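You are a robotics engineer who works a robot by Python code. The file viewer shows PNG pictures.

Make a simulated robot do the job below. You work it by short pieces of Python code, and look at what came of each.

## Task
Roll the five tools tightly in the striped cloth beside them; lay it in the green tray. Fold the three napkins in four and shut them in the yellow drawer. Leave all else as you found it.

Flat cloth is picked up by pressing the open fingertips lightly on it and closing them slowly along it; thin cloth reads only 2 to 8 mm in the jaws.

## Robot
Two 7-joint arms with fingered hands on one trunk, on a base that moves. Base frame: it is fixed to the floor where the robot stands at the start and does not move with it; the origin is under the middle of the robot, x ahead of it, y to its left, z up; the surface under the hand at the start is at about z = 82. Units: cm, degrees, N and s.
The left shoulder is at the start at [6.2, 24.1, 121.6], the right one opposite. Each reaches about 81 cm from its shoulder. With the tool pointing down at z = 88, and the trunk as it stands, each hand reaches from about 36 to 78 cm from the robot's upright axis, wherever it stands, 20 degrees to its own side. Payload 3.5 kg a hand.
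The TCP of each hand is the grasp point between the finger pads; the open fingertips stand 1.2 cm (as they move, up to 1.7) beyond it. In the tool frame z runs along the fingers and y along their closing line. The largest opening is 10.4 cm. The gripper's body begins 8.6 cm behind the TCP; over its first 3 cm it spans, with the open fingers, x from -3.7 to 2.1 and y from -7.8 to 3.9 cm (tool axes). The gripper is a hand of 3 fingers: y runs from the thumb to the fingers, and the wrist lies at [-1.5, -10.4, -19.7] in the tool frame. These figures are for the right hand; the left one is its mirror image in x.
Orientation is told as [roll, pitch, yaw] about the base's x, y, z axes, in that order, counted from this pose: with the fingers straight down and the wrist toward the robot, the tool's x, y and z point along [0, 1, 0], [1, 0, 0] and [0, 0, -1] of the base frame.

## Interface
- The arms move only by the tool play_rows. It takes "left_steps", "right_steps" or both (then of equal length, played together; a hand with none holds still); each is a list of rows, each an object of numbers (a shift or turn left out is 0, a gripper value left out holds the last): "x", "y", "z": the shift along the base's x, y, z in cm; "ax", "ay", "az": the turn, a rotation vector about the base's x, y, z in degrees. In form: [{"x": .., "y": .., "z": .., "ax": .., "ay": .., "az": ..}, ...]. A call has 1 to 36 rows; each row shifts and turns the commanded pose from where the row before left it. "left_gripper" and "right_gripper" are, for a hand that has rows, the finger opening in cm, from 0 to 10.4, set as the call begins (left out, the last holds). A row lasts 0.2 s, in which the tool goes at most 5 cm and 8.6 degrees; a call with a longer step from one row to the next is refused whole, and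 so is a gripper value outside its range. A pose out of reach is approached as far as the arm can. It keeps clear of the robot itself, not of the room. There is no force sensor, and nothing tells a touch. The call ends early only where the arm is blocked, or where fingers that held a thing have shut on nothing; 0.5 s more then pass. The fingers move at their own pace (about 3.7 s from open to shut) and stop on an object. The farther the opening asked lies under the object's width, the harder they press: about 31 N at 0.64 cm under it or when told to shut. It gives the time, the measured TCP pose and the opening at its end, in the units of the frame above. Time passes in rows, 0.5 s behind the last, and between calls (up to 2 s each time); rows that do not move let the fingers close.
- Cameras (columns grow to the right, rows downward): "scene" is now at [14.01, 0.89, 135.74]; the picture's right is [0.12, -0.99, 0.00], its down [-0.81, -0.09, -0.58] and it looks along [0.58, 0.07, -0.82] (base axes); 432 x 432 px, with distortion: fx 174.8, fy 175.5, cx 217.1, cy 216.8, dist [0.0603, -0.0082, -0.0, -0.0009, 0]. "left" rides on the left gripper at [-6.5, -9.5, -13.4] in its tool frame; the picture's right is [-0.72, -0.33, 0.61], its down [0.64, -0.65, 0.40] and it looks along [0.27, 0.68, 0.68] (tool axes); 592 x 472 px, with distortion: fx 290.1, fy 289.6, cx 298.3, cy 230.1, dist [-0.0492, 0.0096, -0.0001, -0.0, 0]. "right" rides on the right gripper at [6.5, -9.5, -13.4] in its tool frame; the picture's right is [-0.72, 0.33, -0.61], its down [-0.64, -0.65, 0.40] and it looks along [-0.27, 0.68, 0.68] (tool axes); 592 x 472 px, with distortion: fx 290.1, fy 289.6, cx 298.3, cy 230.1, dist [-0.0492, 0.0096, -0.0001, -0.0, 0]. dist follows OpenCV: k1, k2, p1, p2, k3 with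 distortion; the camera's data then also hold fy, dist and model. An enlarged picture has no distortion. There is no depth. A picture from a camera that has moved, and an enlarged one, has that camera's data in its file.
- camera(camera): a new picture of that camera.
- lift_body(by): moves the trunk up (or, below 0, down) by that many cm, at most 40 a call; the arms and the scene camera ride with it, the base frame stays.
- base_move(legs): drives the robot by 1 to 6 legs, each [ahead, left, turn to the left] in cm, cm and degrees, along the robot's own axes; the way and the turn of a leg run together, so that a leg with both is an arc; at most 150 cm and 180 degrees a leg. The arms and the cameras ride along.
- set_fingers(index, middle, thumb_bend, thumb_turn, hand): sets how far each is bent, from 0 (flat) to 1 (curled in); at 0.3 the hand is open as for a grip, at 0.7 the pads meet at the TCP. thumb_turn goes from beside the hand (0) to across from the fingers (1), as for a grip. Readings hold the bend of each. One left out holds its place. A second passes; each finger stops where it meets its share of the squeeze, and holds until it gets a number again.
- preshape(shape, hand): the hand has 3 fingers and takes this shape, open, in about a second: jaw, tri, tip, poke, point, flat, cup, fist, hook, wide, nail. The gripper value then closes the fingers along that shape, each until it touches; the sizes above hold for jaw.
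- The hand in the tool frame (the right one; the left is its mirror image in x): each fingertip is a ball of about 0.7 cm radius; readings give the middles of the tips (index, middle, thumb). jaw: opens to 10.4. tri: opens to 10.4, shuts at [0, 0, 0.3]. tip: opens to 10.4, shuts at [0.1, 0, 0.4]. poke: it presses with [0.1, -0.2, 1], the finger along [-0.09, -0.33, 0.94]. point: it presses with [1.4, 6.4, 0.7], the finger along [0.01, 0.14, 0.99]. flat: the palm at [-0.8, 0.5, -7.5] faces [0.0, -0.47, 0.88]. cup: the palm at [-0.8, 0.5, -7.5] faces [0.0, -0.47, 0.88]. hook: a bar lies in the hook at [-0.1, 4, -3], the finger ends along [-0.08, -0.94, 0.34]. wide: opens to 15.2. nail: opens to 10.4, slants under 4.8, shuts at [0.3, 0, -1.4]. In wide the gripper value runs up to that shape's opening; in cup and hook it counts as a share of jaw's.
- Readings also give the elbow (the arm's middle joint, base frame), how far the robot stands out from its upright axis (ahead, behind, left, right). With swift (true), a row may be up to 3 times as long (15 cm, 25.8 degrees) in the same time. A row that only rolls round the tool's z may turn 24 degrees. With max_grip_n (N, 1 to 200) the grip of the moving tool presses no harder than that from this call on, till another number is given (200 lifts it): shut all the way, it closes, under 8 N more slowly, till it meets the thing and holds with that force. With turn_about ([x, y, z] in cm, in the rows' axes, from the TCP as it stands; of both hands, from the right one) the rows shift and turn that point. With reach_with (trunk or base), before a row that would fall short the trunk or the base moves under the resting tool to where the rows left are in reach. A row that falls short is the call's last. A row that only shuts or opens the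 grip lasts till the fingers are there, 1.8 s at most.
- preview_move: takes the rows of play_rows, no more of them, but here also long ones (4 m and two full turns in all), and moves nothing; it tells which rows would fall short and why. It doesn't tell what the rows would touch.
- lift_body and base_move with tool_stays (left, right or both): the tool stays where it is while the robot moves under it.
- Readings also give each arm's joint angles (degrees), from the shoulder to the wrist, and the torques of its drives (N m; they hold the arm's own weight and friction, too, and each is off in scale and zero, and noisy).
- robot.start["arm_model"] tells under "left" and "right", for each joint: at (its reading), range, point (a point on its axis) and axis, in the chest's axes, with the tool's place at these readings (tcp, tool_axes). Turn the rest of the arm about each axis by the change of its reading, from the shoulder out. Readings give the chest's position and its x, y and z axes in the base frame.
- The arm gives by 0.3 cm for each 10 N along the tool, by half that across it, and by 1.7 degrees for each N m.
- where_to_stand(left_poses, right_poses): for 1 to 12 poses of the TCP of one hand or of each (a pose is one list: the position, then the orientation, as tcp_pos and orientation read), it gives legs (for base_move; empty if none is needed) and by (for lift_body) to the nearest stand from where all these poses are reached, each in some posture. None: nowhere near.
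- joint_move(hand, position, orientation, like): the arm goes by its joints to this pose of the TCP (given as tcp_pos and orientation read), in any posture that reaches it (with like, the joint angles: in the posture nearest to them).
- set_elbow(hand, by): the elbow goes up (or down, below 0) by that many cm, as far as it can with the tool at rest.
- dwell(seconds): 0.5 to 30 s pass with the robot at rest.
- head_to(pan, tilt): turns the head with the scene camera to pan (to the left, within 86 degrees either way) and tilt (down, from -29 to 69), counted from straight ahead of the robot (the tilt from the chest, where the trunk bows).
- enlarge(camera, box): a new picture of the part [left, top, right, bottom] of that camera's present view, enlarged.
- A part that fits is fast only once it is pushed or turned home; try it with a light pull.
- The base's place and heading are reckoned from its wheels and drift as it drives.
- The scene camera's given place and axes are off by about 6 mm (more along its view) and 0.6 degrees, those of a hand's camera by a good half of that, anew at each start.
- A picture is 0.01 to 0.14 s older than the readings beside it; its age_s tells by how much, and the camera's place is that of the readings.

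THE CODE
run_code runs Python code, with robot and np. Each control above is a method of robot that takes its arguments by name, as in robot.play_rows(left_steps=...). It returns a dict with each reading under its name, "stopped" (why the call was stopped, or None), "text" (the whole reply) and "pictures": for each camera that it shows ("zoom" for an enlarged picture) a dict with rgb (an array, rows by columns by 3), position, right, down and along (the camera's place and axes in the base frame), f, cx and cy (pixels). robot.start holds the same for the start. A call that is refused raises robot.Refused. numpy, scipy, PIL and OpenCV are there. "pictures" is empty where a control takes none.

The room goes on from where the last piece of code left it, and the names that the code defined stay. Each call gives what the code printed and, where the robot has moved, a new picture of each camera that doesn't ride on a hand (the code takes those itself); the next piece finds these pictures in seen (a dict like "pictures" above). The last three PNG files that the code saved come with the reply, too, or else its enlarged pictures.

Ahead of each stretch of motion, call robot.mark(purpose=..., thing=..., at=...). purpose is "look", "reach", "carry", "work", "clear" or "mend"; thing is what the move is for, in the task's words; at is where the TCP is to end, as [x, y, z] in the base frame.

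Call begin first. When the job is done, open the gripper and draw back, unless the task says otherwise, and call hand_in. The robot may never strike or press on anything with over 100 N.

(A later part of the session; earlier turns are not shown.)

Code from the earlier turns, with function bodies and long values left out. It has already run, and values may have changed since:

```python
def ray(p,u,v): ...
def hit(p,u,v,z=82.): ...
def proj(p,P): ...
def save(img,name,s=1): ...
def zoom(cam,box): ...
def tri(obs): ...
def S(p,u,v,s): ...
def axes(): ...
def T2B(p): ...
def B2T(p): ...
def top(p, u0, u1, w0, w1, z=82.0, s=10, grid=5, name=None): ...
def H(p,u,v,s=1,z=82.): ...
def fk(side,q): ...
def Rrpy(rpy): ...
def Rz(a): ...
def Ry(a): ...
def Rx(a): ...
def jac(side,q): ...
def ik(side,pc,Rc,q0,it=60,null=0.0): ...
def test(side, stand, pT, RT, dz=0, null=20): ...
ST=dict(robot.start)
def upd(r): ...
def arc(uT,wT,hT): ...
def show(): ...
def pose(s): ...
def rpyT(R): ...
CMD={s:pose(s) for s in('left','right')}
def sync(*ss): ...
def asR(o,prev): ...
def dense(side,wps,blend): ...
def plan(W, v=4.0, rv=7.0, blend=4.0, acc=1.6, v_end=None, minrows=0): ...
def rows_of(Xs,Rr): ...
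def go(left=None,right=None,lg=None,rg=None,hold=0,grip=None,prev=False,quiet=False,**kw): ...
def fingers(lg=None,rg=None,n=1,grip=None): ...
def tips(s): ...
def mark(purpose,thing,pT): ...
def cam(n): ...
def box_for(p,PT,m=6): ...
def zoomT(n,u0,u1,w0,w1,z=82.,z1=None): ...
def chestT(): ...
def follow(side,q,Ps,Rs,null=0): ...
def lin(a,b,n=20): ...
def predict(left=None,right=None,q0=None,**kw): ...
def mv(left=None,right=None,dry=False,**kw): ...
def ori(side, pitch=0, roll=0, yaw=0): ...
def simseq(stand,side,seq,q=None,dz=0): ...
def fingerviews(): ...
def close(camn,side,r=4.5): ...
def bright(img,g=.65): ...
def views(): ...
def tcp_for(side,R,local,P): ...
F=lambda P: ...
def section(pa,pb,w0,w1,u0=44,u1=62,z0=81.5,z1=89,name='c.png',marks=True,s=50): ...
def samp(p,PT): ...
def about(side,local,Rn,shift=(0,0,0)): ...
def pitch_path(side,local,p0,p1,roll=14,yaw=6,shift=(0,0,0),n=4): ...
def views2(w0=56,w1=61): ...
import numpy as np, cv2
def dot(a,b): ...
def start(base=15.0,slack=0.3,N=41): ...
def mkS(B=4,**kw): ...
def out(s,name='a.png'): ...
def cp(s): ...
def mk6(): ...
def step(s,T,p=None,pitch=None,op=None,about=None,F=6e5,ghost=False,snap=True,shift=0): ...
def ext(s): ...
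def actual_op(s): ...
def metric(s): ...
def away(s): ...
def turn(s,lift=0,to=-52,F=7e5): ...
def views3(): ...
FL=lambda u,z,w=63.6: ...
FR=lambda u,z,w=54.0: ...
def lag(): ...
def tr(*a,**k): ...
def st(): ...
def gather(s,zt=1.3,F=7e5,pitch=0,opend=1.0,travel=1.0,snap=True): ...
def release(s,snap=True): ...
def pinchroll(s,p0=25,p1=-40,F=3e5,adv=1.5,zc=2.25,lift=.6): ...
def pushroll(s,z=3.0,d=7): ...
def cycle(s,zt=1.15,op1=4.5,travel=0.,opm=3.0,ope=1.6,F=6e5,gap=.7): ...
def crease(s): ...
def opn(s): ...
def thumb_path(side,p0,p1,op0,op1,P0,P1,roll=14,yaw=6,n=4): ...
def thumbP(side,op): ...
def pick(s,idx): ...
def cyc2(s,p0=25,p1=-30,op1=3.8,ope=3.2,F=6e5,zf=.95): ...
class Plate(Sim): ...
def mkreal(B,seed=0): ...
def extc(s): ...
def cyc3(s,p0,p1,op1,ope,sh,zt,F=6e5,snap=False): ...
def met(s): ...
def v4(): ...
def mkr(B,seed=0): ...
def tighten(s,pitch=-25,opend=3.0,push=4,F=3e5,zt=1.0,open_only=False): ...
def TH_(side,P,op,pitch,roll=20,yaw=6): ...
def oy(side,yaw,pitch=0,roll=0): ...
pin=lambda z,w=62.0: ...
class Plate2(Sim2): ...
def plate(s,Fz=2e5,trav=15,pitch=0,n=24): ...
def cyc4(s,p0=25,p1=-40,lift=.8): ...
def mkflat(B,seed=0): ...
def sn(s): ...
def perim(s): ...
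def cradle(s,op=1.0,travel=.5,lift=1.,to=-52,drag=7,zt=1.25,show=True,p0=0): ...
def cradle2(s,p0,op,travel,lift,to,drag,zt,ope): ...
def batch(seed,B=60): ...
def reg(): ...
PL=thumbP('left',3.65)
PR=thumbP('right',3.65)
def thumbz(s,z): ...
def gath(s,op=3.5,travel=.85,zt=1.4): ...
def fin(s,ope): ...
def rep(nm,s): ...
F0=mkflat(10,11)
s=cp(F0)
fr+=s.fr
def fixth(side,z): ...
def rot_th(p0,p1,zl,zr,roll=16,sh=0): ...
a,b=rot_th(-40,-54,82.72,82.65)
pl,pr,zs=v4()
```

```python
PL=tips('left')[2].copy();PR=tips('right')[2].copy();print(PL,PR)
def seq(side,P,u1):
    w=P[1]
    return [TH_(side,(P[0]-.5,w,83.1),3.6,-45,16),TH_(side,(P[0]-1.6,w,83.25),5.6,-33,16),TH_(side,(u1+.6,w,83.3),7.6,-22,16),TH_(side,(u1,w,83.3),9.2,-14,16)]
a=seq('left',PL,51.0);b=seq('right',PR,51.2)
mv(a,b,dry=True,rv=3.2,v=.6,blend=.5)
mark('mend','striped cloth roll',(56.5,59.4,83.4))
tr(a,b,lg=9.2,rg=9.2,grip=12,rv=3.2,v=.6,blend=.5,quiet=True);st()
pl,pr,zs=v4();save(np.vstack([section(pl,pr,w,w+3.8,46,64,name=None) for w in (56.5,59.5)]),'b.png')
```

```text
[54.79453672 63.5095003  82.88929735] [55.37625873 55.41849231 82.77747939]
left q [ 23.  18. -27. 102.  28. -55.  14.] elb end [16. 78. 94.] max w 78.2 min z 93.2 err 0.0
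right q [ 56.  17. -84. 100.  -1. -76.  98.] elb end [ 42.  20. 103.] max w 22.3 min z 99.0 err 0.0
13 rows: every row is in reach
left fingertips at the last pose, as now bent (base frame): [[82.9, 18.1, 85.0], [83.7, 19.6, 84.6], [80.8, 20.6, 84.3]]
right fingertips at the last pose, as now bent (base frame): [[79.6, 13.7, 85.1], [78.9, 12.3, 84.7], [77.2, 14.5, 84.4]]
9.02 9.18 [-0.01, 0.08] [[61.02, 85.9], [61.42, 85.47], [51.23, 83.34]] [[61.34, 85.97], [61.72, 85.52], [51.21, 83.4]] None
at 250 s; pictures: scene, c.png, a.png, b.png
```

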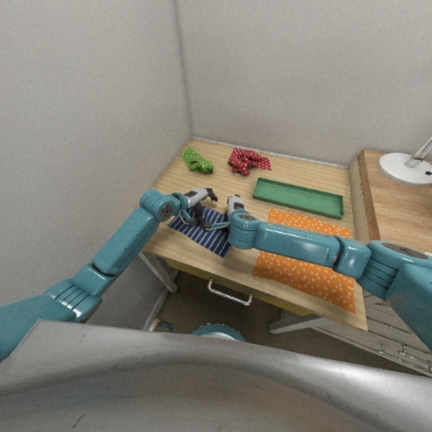

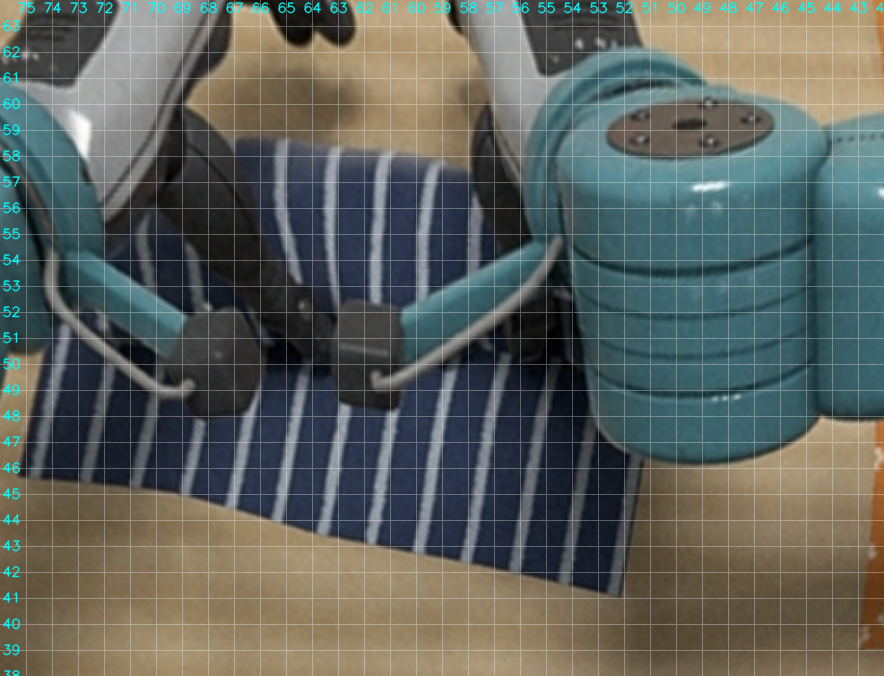

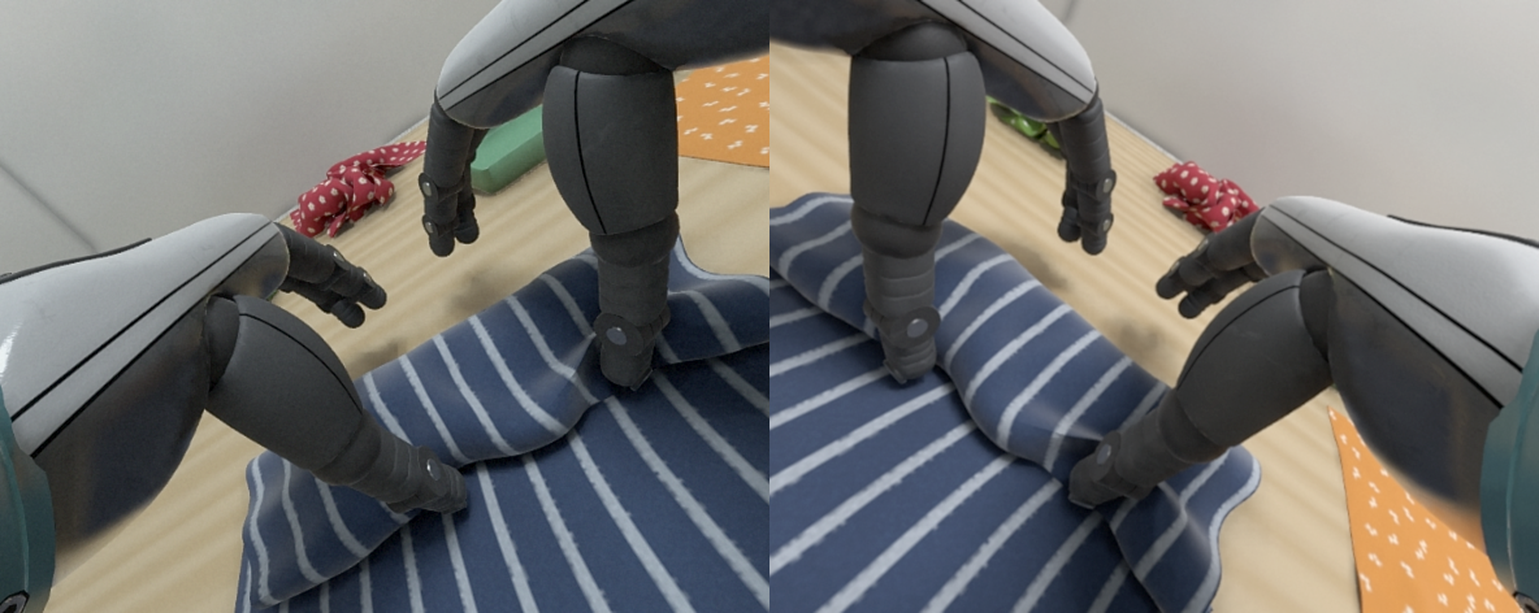

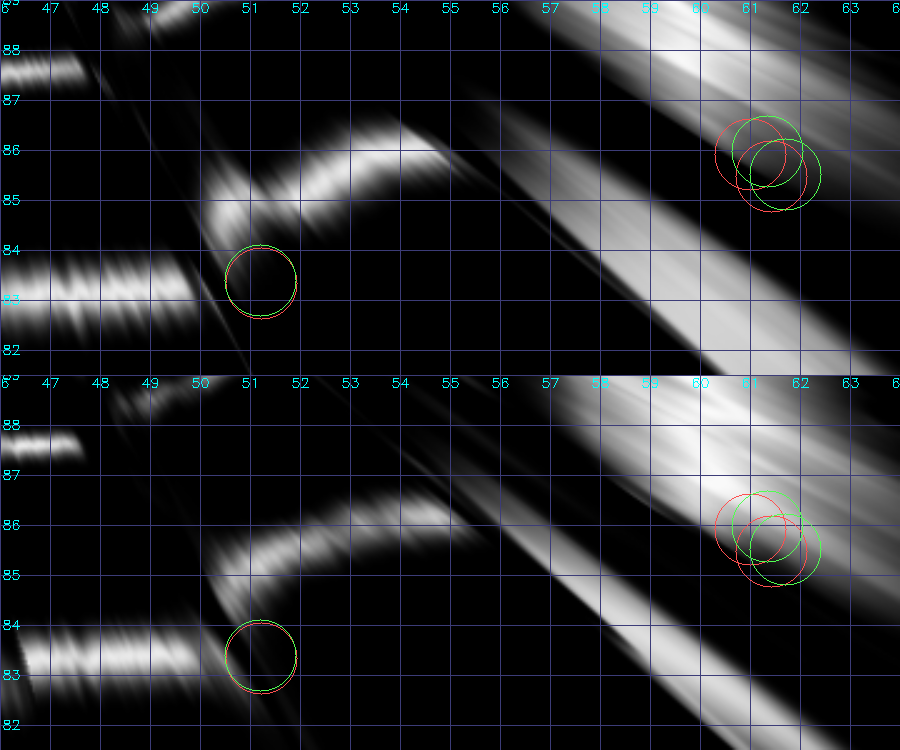

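```python
oL=ori('left',-1.5,16,6);oR=ori('right',-1.5,16,6)
mark('work','striped cloth roll',(55.8,59.4,83.4))
tr([TH_('left',(51.2,63.55,83.2),7.4,-6,16),((55.5,63.4,83.46),oL)],[TH_('right',(51.2,55.3,83.2),7.4,-6,16),((55.5,55.4,83.42),oR)],lg=7.2,rg=7.2,grip=8,rv=3,v=.5,blend=.3,quiet=True);st()
tr([((56.1,63.4,83.46),oL)],[((55.9,55.4,83.42),oR)],lg=3.0,rg=3.0,grip=8,v=.1,acc=.2,hold=2,quiet=True);st()
pl,pr,zs=v4();section(pl,pr,57.5,61.5,48,64,name='b.png');print(ST['left_bend'],ST['right_bend'])
```

```text
7.36 7.21 [0.0, 0.12] [[59.74, 83.4], [59.93, 82.87], [51.12, 83.02]] [[59.63, 83.45], [59.93, 83.06], [51.2, 83.16]] None
2.86 2.82 [0.03, 0.11] [[57.75, 83.36], [57.84, 82.99], [53.29, 83.08]] [[57.87, 83.4], [57.98, 83.07], [53.52, 83.2]] None
[0.61, 0.62, 0.56, 1.0] [0.59, 0.61, 0.59, 1.0]
at 255 s; pictures: scene, c.png, a.png, b.png
```

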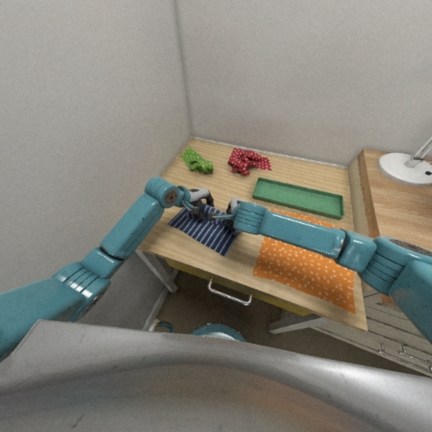

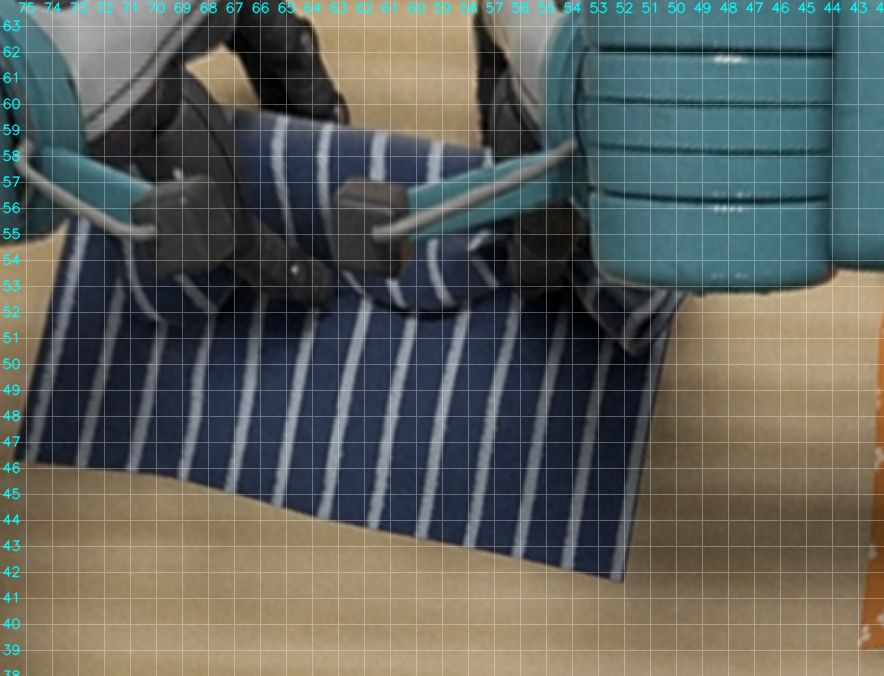

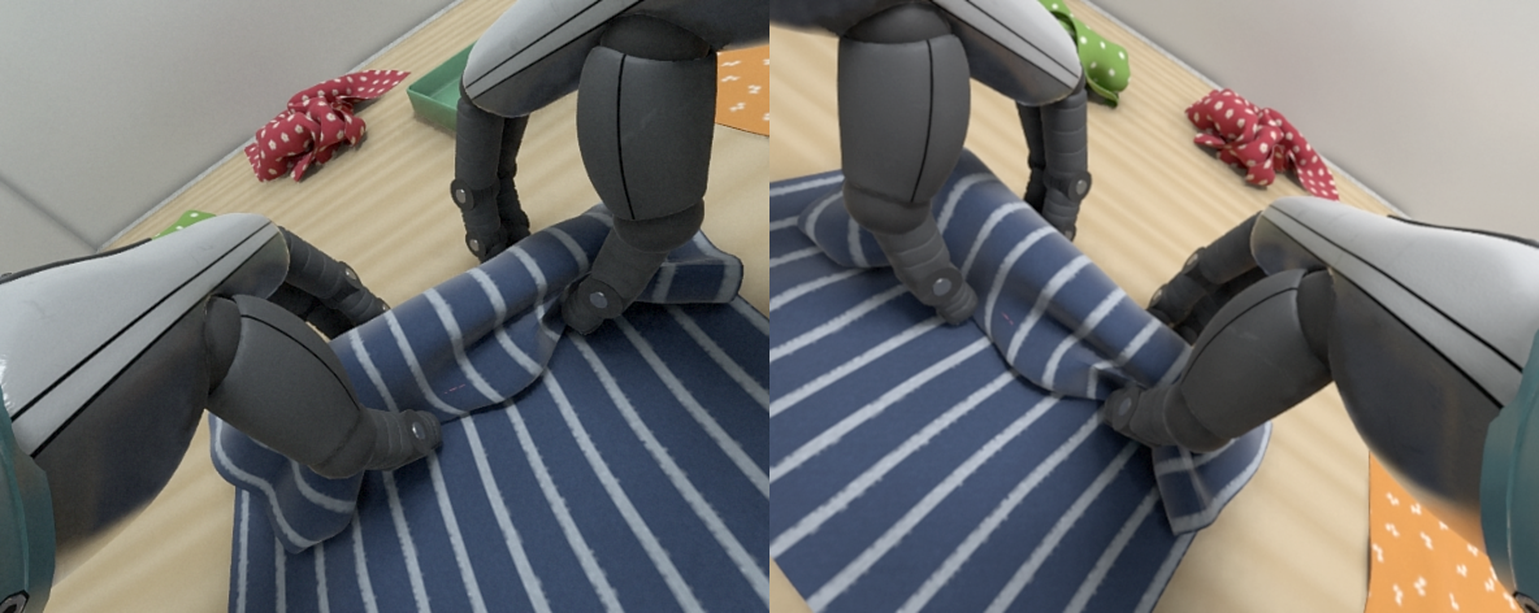

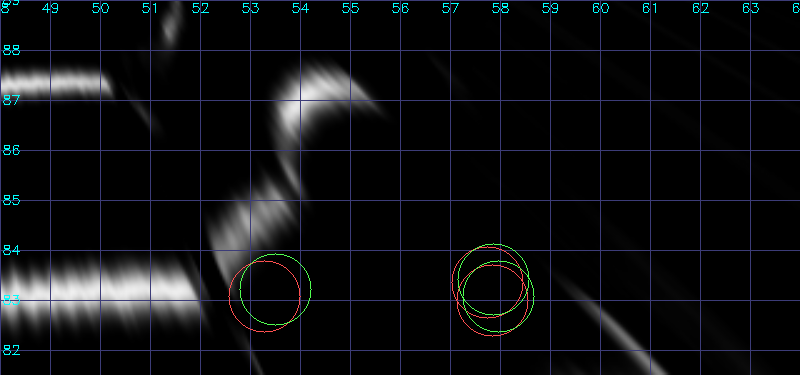

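```python
tr([((56.4,63.4,83.42),oL)],[((56.25,55.4,83.36),oR)],lg=1.4,rg=1.4,grip=6,v=.08,acc=.2,hold=2,quiet=True);st()
pl,pr,zs=v4();section(pl,pr,57.5,61.5,48,64,name='b.png');print(ST['left_bend'],ST['right_bend'])
```

```text
2.86 2.0 [0.03, 0.11] [[57.96, 83.35], [58.08, 82.9], [53.66, 83.16]] [[57.5, 83.4], [57.81, 82.99], [54.55, 83.23]] None
[0.63, 0.63, 0.56, 1.0] [0.65, 0.65, 0.62, 1.0]
at 258 s; pictures: scene, c.png, a.png, b.png
```

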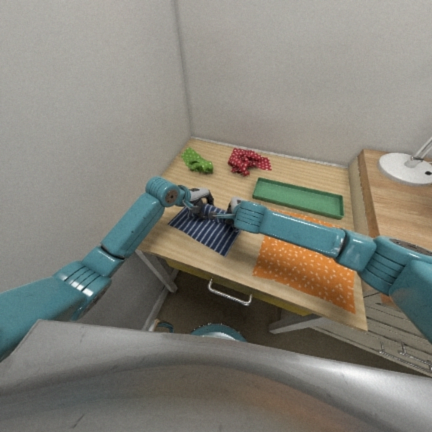

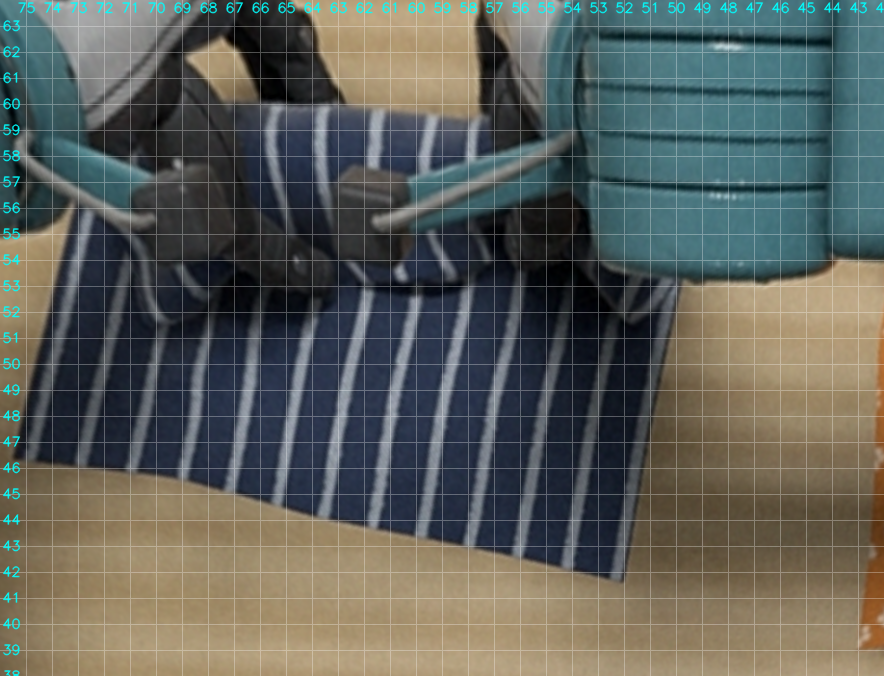

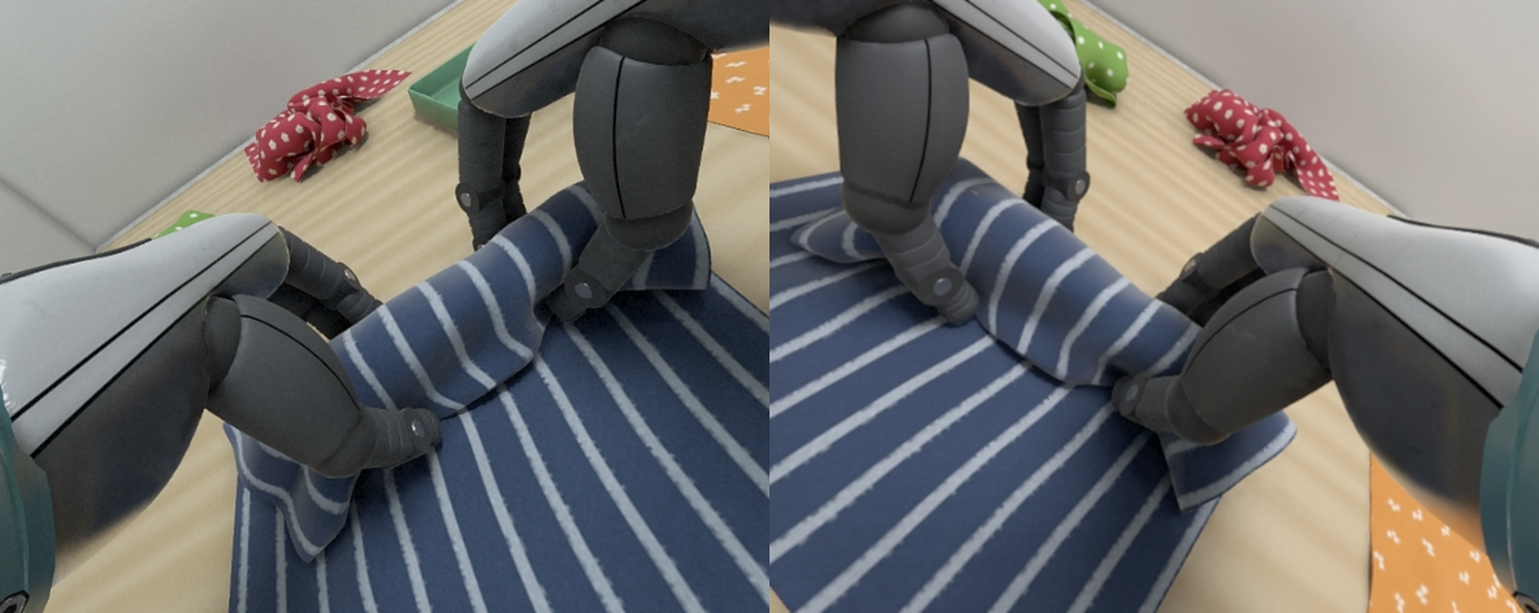

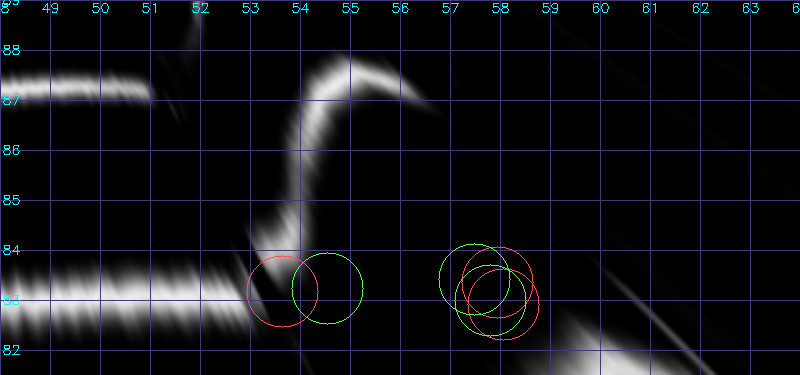

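```python
def pinpose(side,p,z):
    loc,P=fixth(side,z); Rn=ori(side,p,16,6); return (tcp_for(side,Rn,loc,P),Rn)
tr([pinpose('left',-8,82.6)],[pinpose('right',-9,82.55)],lg=2.0,rg=1.7,grip=6,rv=3,v=.3,quiet=True);st()
a,b=rot_th(-8.5,-28,82.55,82.5)
tr(a[1:],b[1:],rv=4,v=.5,blend=.1,quiet=True);st()
pl,pr,zs=v4();section(pl,pr,57.5,61.5,48,64,name='b.png')
```

```text
2.83 1.82 [0.45, 0.43] [[57.92, 83.63], [58.14, 83.35], [53.64, 83.06]] [[57.64, 83.44], [57.8, 82.99], [54.43, 82.98]] None
2.33 1.82 [-0.01, 0.37] [[57.08, 84.49], [57.53, 84.18], [54.28, 83.01]] [[57.34, 84.35], [57.64, 83.96], [54.51, 82.83]] None
at 263 s; pictures: scene, c.png, a.png, b.png
```

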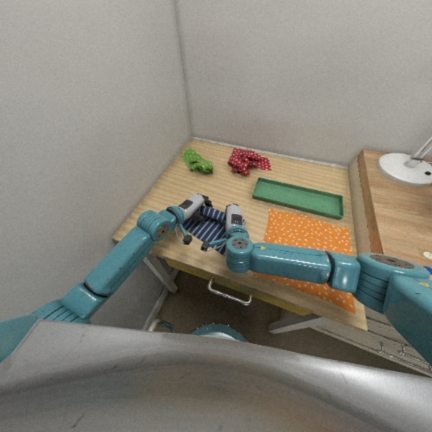

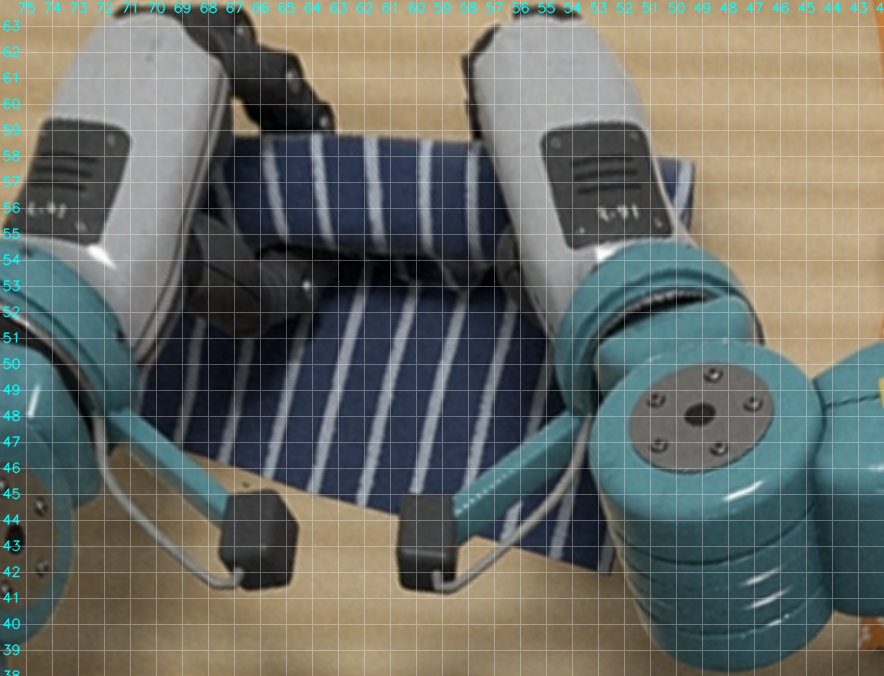

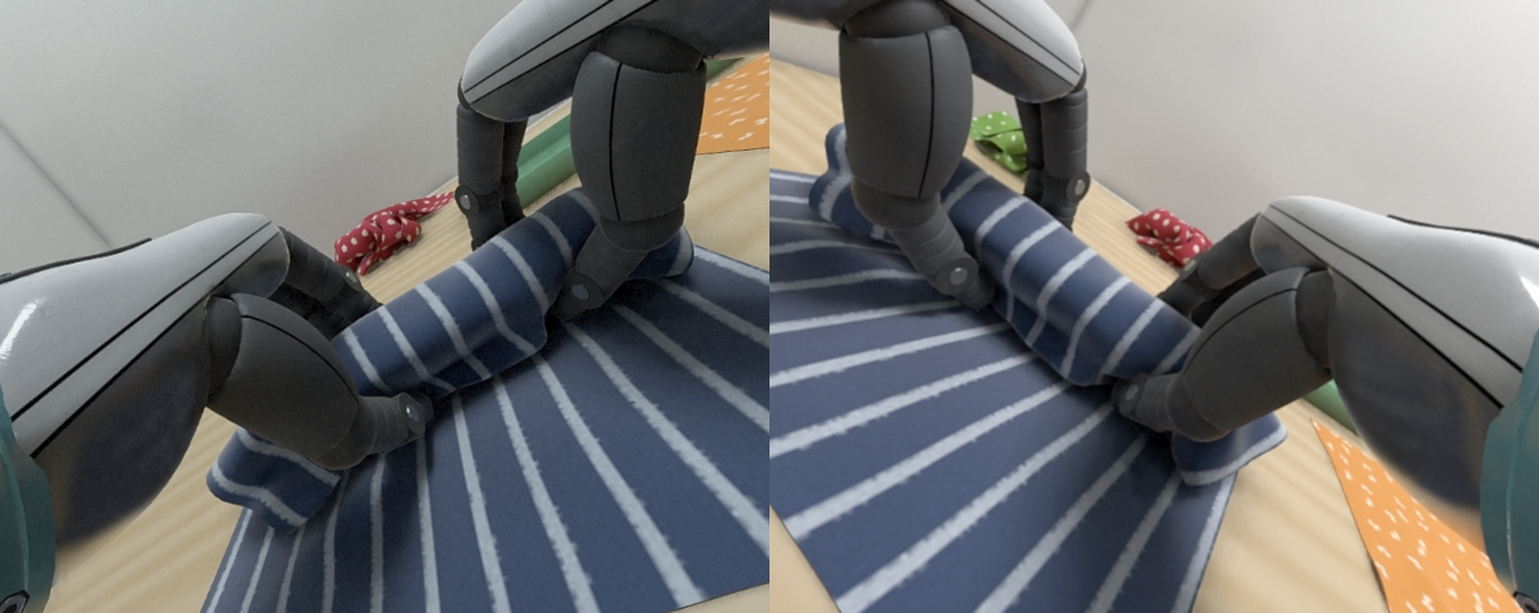

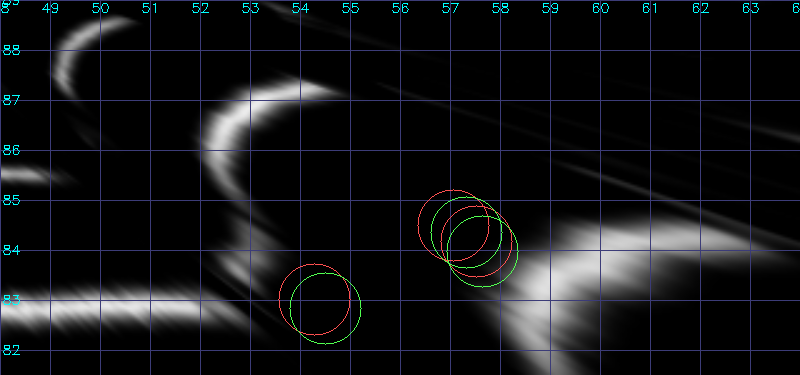

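```python
a,b=rot_th(-28,-56,82.5,82.55)
mv(a,b,dry=True,rv=4,v=.5,blend=.1)
tr(a,b,lg=1.9,rg=1.6,rv=4,v=.5,blend=.1,quiet=True);st()
pl,pr,zs=v4();section(pl,pr,57.5,61.5,48,64,name='b.png')
```

```text
left q [  9.  22. -32.  91.  24.  11.   1.] elb end [ 8. 78. 93.] max w 78.3 min z 93.2 err 0.0
right q [  48.   11. -103.   84.  -53.  -87.  116.] elb end [38. 22. 99.] max w 22.5 min z 98.5 err 0.0
9 rows: every row is in reach
left fingertips at the last pose, as now bent (base frame): [[81.8, 19.4, 85.0], [83.2, 20.4, 85.0], [80.8, 21.0, 82.4]]
right fingertips at the last pose, as now bent (base frame): [[78.5, 14.2, 85.2], [77.9, 12.5, 85.1], [76.5, 14.3, 82.6]]
1.8 1.72 [0.1, 0.19] [[56.2, 85.0], [56.74, 84.99], [54.5, 83.02]] [[56.12, 85.28], [56.78, 85.21], [54.57, 82.74]] None
at 265 s; pictures: scene, c.png, a.png, b.png
```

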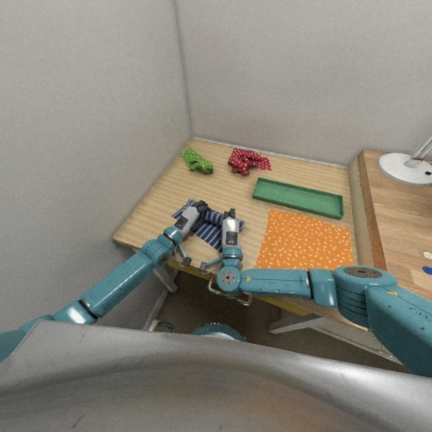

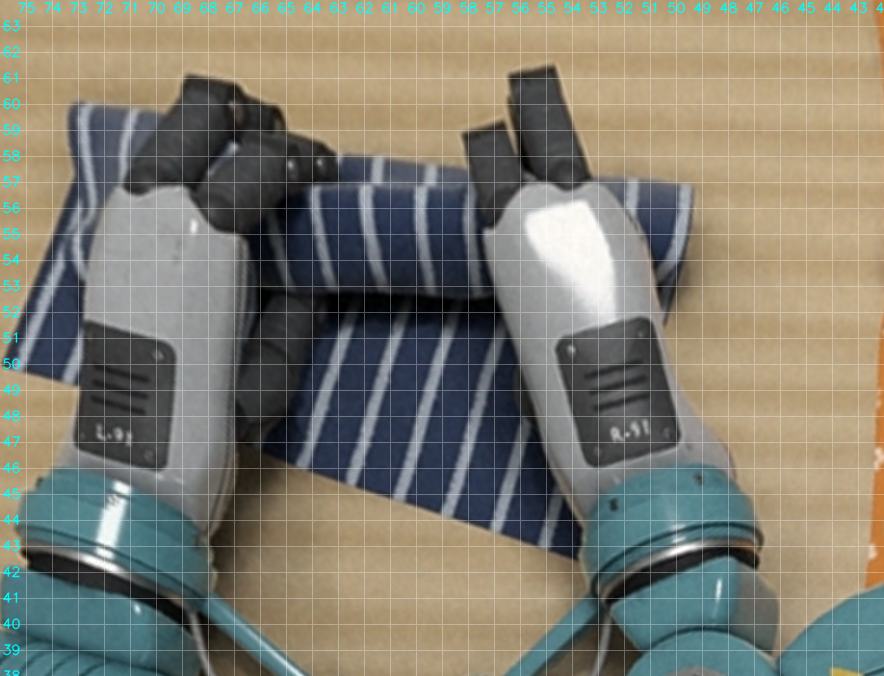

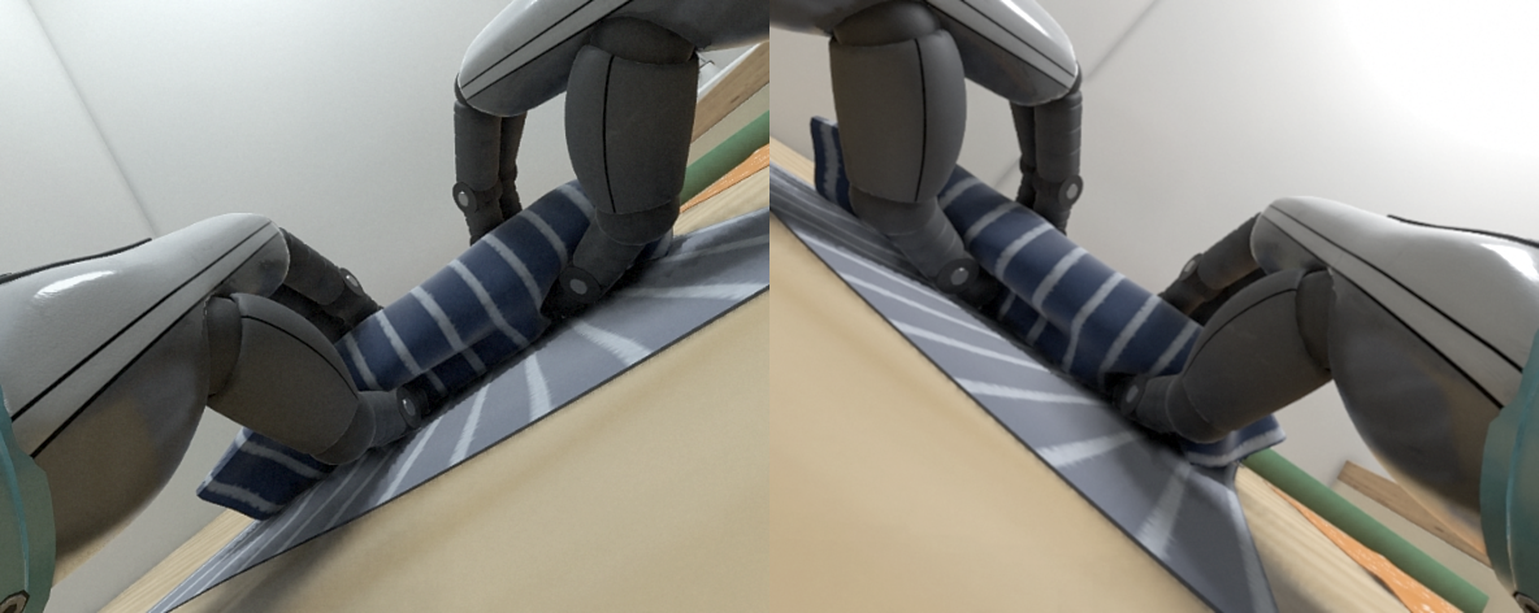

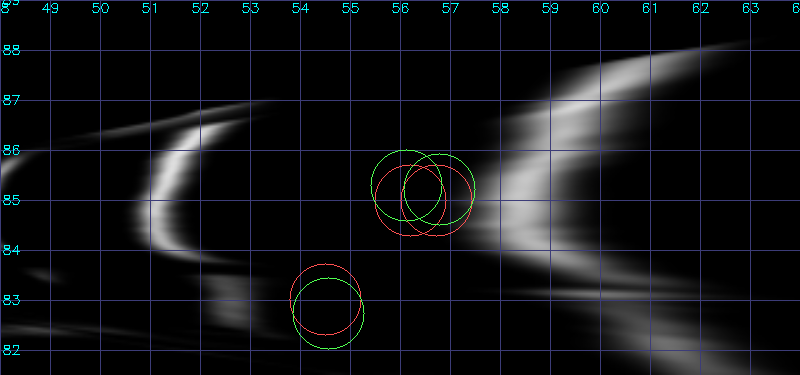

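```python
pL=CMD['left'][0].copy()
tr(left=[(pL+[0,0,.45],None),(pL+[1.8,-.15,.45],None)],v=.4,acc=.3,blend=.2,quiet=True);st()
pl,pr,zs=v4();section(pl,pr,57.5,61.5,48,64,name='b.png')
```

```text
1.54 1.75 [-0.11, 0.23] [[57.8, 85.28], [58.37, 85.22], [56.25, 82.92]] [[56.17, 85.33], [56.83, 85.25], [54.62, 82.78]] None
at 267 s; pictures: scene, c.png, a.png, b.png
```

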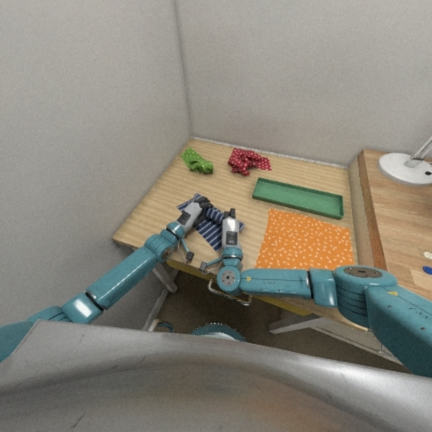

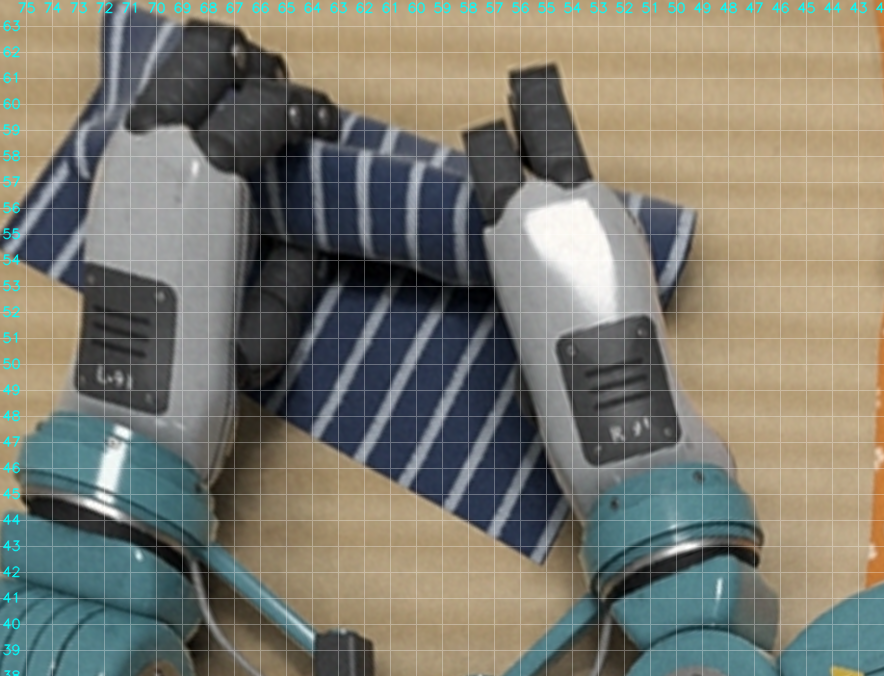

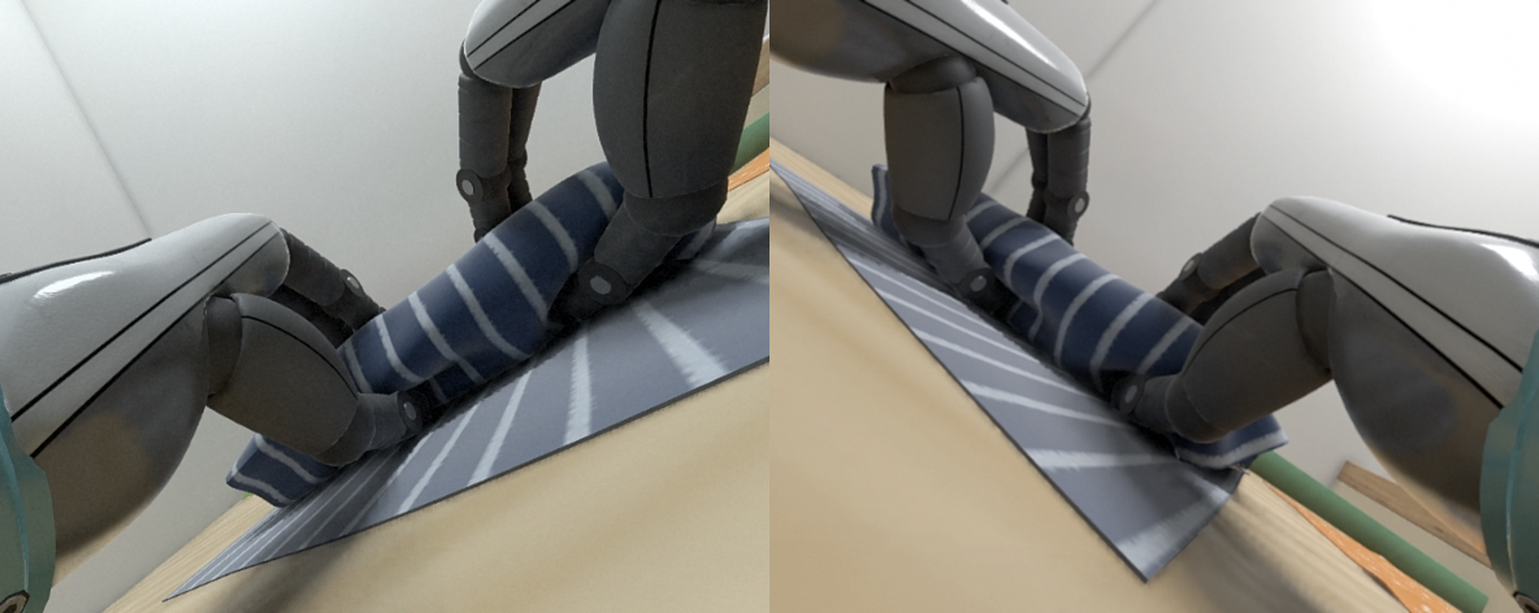

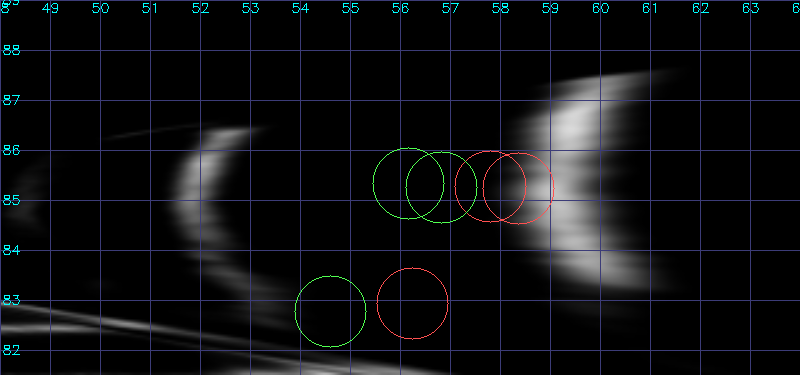

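```python
pL=CMD['left'][0].copy()
tr(left=[(pL+[0,0,-.4],None),(pL+[-2.4,.15,-.4],None)],v=.7,acc=.4,blend=.2,quiet=True);st()
zs0=zoomT('scene',38,64,42,76,z1=88);top(zs0,38,64,42,76,z=83,s=26,grid=1,name='b.png')
pL=CMD['left'][0].copy()
tr(left=[(pL+[0,0,1.05],None),(pL+[1.5,0,1.05],None)],v=.5,acc=.4,blend=.2,quiet=True);st()
pl,pr,zs=v4()
```

```text
1.5 1.5 [0.11, 0.07] [[55.81, 85.2], [56.09, 84.91], [54.13, 82.87]] [[56.22, 85.09], [56.6, 84.93], [54.66, 82.88]] None
1.46 1.56 [-0.1, 0.09] [[56.92, 85.86], [57.42, 85.74], [55.32, 83.36]] [[56.27, 85.15], [56.72, 85.02], [54.68, 82.9]] None
at 271 s; pictures: scene, b.png, c.png, a.png
```

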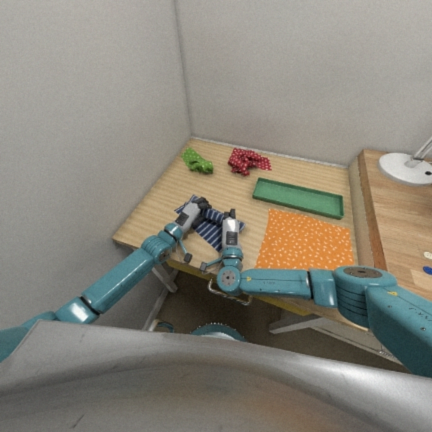

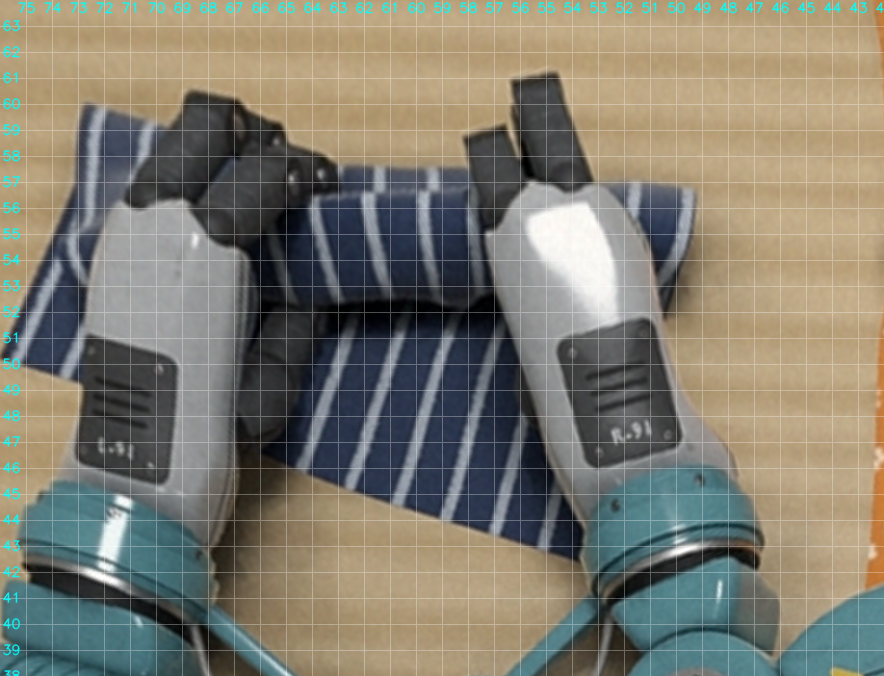

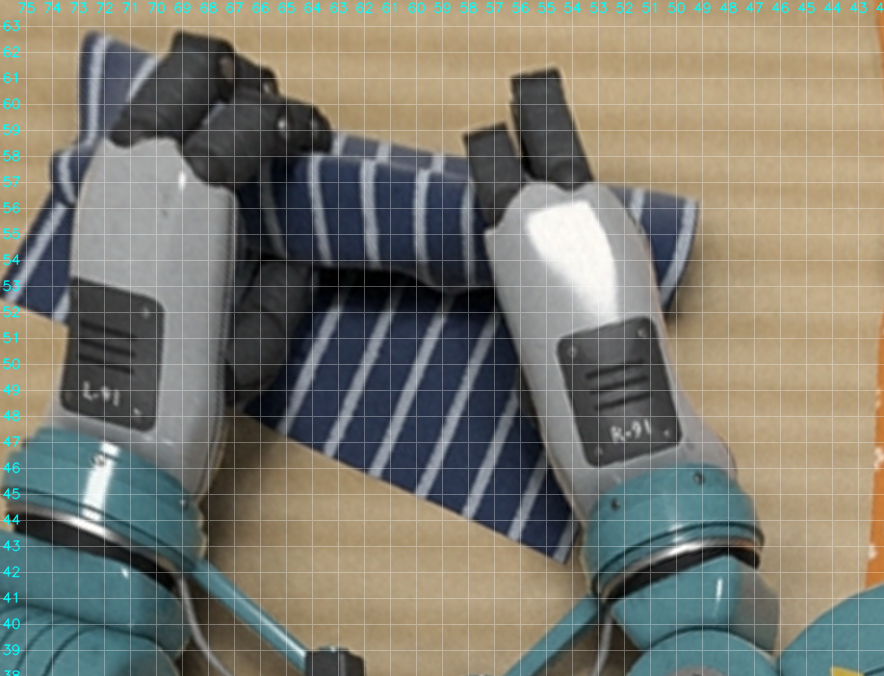

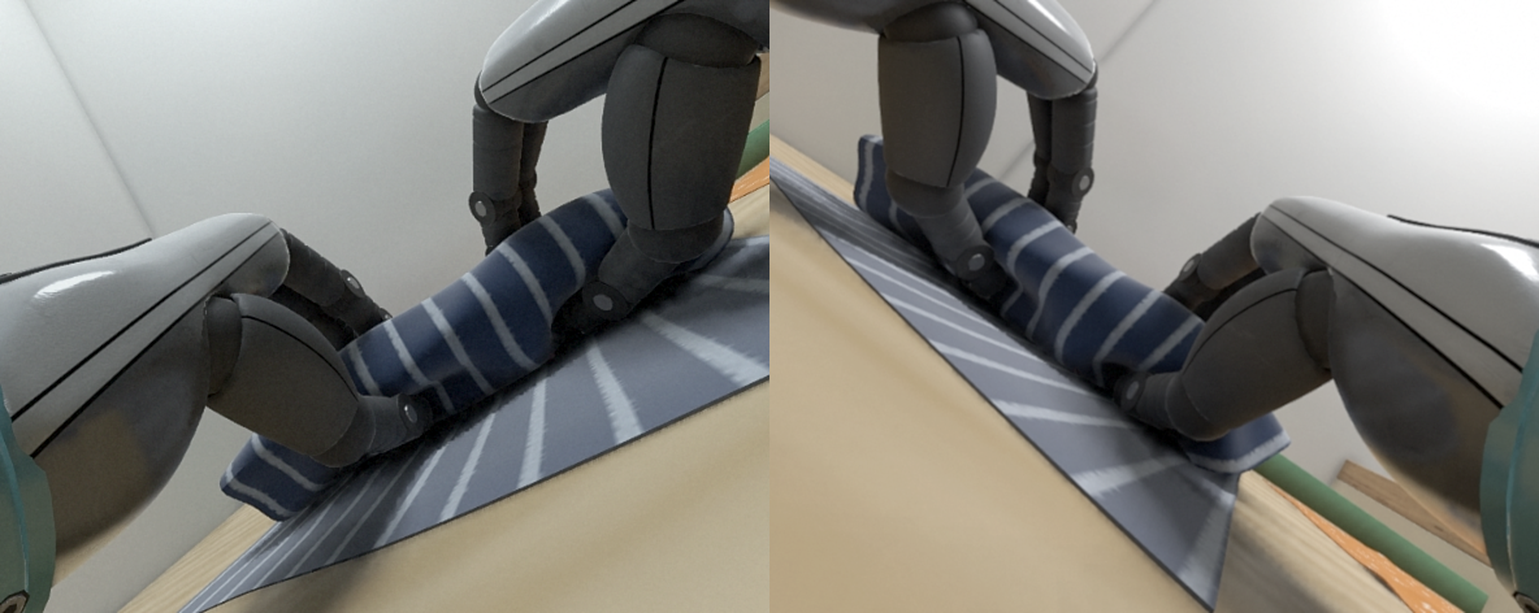

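```python
pL=CMD['left'][0].copy()
mark('clear','striped cloth roll',pL+[-1,9,.5])
tr(left=[(pL+[-1.0,0,-.25],None)],v=.5,acc=.4,quiet=True)
pL=CMD['left'][0].copy()
tr(left=[(pL+[0,.3,.2],None),(pL+[.2,5.6,.2],None)],lg=2.5,v=1.0,acc=.35,blend=.2,quiet=True);st()
pl,pr,zs=v4()
```

```text
2.4 1.55 [-0.14, 0.08] [[56.58, 86.34], [57.11, 86.33], [54.5, 83.05]] [[56.28, 85.15], [56.69, 85.01], [54.66, 82.89]] None
at 275 s; pictures: scene, c.png, a.png
```

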